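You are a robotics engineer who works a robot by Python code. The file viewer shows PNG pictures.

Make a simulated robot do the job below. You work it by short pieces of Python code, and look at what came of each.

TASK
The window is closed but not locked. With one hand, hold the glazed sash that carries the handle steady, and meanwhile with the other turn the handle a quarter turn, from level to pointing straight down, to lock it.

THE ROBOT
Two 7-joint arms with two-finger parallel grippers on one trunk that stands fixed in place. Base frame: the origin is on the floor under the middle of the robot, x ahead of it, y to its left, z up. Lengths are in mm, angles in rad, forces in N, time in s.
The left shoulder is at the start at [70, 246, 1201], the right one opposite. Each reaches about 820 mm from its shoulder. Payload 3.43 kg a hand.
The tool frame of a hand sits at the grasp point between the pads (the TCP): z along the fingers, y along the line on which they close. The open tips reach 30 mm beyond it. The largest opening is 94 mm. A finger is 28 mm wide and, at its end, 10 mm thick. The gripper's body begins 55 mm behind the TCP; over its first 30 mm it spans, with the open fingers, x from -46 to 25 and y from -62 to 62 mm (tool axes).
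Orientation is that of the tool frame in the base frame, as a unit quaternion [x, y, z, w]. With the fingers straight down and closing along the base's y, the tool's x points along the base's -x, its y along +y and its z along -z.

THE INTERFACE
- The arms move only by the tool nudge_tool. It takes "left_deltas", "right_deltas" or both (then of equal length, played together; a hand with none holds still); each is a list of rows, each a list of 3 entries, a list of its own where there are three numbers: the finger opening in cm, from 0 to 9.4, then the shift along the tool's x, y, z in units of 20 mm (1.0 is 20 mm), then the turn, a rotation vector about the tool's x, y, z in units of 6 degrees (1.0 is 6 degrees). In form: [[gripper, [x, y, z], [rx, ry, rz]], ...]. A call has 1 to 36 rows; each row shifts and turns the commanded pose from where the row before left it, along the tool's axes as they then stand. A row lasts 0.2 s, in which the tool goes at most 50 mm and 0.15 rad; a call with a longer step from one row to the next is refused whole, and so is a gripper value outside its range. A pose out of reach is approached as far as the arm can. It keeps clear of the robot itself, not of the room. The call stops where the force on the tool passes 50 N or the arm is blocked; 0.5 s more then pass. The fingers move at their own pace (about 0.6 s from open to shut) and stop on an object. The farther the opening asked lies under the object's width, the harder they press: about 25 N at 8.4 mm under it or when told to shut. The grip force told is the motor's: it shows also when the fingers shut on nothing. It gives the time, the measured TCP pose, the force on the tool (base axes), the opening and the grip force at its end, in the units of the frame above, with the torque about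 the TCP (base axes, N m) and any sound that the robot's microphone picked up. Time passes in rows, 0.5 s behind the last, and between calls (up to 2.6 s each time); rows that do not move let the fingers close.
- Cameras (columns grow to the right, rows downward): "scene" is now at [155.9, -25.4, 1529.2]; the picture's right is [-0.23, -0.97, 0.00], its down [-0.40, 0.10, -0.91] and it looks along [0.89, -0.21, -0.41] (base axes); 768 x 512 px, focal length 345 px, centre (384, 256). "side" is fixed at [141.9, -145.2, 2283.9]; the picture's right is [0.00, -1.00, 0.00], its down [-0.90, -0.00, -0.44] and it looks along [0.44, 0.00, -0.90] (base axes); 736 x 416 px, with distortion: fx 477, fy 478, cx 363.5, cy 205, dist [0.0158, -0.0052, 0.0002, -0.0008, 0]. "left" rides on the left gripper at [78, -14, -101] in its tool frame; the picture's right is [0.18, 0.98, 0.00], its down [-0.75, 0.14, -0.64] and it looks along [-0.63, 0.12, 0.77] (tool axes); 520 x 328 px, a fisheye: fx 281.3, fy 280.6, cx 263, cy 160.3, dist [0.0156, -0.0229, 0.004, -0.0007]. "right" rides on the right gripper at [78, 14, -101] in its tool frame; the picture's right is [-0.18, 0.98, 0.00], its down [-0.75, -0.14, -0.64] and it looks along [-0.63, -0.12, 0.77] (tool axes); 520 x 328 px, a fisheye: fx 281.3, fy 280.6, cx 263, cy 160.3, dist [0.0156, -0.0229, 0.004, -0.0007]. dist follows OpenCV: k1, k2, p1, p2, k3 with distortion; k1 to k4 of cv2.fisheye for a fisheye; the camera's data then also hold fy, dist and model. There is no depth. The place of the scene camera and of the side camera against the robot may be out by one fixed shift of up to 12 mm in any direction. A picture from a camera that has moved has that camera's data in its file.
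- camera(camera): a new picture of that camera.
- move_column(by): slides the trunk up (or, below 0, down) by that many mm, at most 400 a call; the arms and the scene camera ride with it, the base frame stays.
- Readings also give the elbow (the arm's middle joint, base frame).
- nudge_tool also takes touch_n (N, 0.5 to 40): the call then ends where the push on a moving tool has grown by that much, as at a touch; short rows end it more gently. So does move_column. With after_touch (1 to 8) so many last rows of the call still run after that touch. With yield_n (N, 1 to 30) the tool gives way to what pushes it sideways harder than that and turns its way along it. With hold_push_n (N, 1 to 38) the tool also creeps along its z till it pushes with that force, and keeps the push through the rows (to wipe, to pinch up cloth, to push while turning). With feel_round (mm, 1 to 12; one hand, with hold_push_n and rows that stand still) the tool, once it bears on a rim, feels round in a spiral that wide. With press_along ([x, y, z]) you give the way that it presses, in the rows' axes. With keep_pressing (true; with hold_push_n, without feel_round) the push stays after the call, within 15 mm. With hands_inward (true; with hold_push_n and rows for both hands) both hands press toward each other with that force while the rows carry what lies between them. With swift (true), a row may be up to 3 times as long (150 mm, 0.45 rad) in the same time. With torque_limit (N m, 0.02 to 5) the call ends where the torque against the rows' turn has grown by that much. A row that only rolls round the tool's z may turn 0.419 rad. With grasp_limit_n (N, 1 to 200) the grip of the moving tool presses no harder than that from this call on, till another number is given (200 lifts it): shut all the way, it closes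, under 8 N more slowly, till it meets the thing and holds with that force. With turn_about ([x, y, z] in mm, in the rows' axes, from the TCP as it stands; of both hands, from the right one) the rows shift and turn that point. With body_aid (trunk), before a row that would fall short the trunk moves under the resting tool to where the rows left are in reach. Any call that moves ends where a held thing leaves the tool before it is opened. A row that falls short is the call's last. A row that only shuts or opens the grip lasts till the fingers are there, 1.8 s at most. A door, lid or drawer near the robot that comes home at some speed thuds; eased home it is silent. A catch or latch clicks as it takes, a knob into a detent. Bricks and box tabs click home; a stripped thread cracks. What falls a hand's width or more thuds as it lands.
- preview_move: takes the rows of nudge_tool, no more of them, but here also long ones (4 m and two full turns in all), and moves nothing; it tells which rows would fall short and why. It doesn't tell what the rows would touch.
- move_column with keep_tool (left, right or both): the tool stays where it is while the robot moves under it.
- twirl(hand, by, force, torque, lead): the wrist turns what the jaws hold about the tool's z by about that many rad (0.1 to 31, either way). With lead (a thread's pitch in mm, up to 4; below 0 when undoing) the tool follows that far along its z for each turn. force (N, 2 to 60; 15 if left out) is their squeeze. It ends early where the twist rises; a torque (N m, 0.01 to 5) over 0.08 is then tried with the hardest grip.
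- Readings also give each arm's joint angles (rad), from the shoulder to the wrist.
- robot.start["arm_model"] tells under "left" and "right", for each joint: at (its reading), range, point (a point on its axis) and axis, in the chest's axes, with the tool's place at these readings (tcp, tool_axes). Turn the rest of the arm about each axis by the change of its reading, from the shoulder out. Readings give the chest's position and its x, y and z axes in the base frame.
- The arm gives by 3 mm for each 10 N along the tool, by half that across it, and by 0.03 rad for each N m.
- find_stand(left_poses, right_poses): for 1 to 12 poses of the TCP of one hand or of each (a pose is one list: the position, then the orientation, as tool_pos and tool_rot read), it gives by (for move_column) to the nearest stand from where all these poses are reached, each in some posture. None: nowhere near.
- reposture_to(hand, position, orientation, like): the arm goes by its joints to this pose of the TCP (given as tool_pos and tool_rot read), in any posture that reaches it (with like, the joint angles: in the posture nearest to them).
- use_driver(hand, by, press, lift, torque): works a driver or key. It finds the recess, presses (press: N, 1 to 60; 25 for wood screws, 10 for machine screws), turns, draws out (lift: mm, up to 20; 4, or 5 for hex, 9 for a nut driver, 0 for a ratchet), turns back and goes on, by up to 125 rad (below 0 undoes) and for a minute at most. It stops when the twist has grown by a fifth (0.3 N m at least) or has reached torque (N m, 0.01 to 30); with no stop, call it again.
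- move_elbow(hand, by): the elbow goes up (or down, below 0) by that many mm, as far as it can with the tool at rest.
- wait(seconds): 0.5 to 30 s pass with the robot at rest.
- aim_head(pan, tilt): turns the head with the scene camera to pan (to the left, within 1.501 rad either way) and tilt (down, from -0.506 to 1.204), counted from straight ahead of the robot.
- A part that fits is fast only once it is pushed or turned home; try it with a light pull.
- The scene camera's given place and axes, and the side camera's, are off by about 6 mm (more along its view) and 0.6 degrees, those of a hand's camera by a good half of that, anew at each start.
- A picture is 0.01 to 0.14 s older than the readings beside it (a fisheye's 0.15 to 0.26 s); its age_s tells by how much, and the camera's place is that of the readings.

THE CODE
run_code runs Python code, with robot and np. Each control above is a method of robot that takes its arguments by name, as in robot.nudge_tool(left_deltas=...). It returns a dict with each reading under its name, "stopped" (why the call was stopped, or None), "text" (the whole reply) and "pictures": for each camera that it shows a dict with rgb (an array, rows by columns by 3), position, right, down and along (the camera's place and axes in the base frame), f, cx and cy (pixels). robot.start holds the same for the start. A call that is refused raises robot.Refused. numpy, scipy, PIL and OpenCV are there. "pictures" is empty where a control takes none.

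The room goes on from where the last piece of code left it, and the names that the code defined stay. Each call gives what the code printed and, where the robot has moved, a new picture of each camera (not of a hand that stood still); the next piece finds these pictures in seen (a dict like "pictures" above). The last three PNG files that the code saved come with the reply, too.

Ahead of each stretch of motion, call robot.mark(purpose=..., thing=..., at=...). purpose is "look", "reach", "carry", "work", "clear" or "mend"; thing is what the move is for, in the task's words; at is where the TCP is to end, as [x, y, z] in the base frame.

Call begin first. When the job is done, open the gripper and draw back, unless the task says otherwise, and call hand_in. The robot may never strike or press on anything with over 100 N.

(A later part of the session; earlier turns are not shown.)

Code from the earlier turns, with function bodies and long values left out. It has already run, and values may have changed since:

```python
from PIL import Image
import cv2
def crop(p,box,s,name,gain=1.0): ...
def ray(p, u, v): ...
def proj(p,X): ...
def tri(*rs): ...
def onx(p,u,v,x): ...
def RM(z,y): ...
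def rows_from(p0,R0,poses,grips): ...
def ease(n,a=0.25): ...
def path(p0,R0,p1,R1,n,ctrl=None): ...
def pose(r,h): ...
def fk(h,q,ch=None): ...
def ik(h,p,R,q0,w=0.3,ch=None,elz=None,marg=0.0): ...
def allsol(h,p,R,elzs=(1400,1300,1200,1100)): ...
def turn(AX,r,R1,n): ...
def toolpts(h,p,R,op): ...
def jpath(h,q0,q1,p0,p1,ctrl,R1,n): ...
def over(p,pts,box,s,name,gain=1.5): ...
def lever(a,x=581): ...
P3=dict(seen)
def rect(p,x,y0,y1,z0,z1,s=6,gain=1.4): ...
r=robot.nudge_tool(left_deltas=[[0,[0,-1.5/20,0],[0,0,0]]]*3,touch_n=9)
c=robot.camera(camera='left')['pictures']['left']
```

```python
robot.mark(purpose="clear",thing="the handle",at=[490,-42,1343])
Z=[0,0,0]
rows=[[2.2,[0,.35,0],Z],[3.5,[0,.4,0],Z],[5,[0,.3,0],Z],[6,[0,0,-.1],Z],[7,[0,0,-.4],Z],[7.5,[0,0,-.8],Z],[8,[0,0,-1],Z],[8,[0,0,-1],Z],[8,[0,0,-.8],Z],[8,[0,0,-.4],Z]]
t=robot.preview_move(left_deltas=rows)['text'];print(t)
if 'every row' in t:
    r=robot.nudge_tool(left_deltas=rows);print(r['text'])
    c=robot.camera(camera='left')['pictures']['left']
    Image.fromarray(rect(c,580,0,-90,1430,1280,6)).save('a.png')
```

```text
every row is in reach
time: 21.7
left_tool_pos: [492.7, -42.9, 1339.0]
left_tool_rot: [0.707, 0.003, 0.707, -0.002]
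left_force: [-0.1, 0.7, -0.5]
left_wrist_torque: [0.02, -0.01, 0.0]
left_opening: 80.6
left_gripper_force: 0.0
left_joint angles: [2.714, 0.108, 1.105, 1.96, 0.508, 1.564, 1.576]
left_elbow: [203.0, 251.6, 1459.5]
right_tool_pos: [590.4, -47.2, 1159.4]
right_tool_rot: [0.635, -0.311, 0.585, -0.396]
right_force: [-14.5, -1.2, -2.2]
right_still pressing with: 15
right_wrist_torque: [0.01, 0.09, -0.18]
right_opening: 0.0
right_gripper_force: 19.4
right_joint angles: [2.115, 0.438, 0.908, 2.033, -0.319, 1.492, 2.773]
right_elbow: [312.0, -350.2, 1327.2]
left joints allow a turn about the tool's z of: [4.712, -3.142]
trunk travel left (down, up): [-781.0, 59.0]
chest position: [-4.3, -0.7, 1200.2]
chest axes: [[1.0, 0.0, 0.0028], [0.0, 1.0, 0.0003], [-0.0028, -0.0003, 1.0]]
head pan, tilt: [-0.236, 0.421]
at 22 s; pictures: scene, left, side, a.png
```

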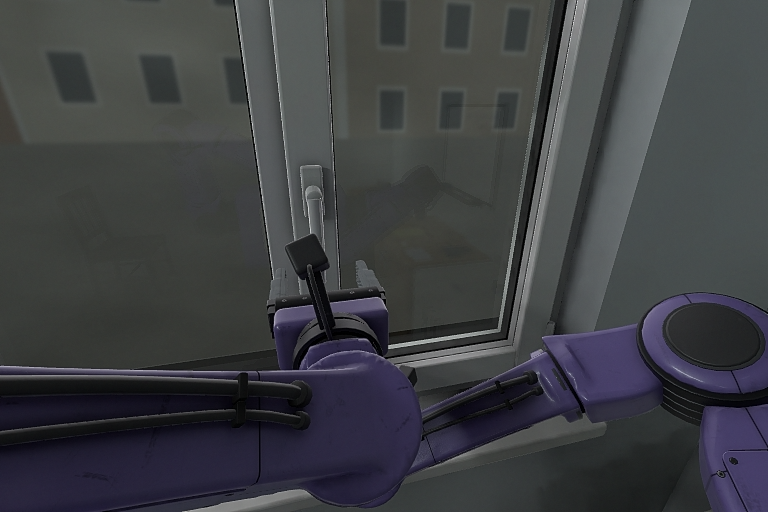

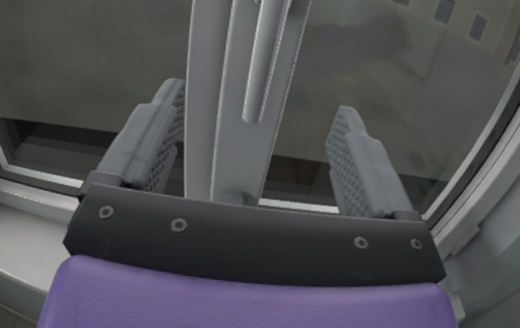

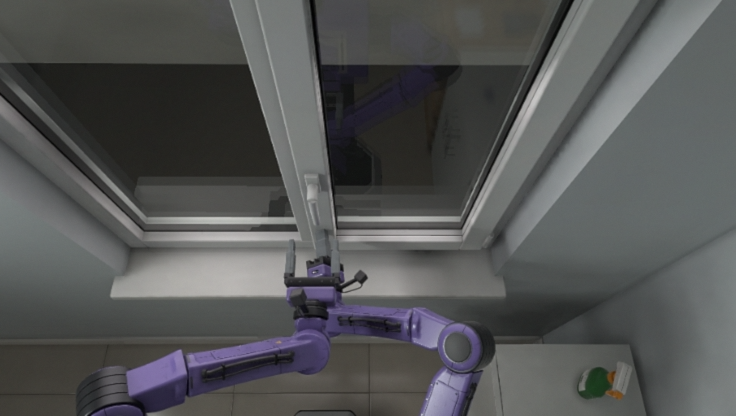

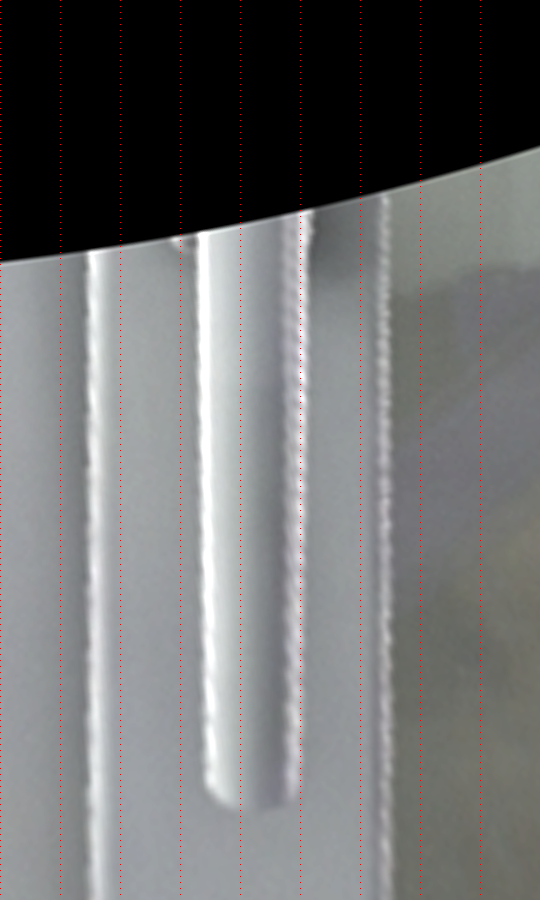

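```python
pr,Rr=pose(r,'right')
E=np.array([495,-85,1160.])
ps=path(pr,Rr,E,Rr,8,ctrl=[535,-50,1160])
rows=rows_from(pr,Rr,ps,[0,0,0,2,4,6,8,8])
t=robot.preview_move(right_deltas=rows)['text'];print(t)
if 'every row' in t:
    robot.mark(purpose="clear",thing="the glazed sash",at=E.tolist())
    r=robot.nudge_tool(right_deltas=rows);print(r['text'])
    c=robot.camera(camera='left')['pictures']['left']
    Image.fromarray(rect(c,580,0,-90,1430,1280,6)).save('a.png')
```

```text
every row is in reach
time: 23.8
left_tool_pos: [495.5, -43.2, 1337.9]
left_tool_rot: [0.708, 0.003, 0.706, -0.002]
left_force: [0.9, 1.0, 0.6]
left_wrist_torque: [0.01, -0.03, 0.01]
left_opening: 80.6
left_gripper_force: 0.0
left_joint angles: [2.714, 0.106, 1.105, 1.96, 0.506, 1.564, 1.578]
left_elbow: [203.0, 251.6, 1459.5]
right_tool_pos: [504.1, -84.2, 1161.5]
right_tool_rot: [0.635, -0.311, 0.585, -0.397]
right_force: [-0.4, -0.7, 0.4]
right_wrist_torque: [-0.03, -0.02, 0.02]
right_opening: 80.3
right_gripper_force: 0.0
right_joint angles: [2.203, 0.625, 0.873, 2.4, -0.452, 1.724, 2.653]
right_elbow: [285.9, -396.7, 1332.9]
right joints allow a turn about the tool's z of: [1.745, -2.793]
trunk travel left (down, up): [-782.0, 58.0]
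chest position: [0.9, 0.1, 1202.5]
chest axes: [[1.0, 0.0, 0.0], [0.0, 1.0, 0.0001], [0.0, -0.0001, 1.0]]
head pan, tilt: [-0.236, 0.421]
at 24 s; pictures: scene, right, left, side, a.png
```

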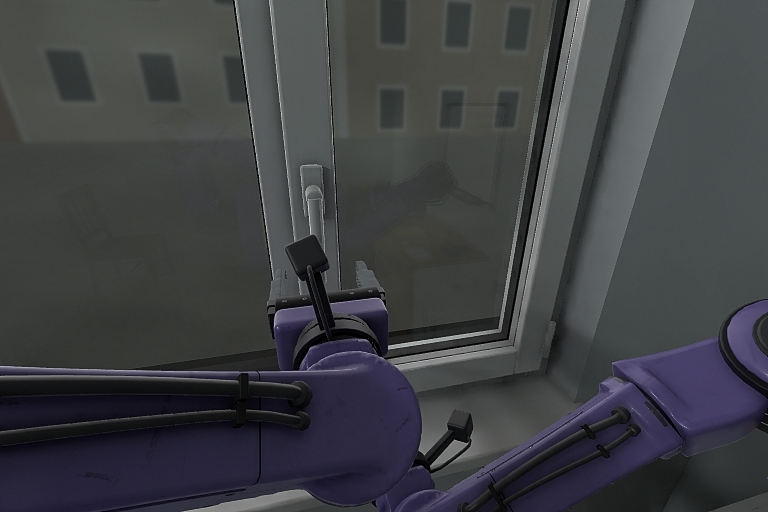

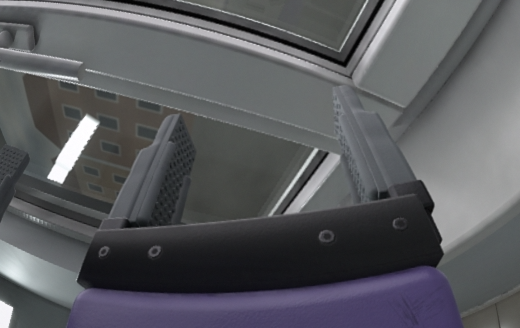

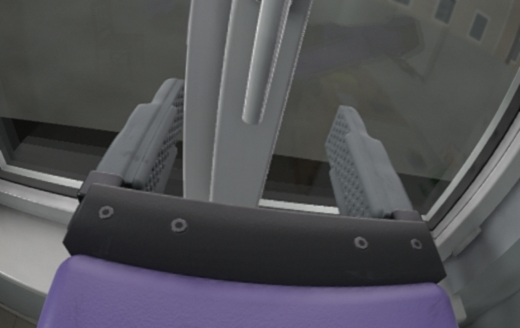

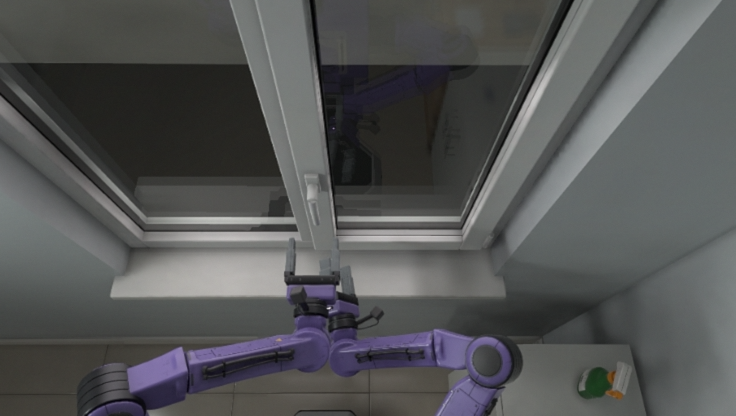

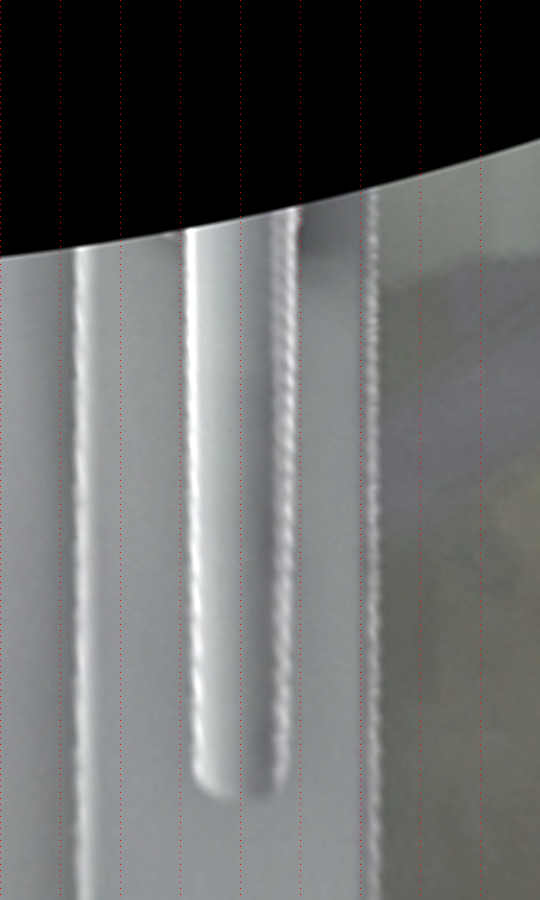

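Request:
hand_in()

```text
Handed in.
```

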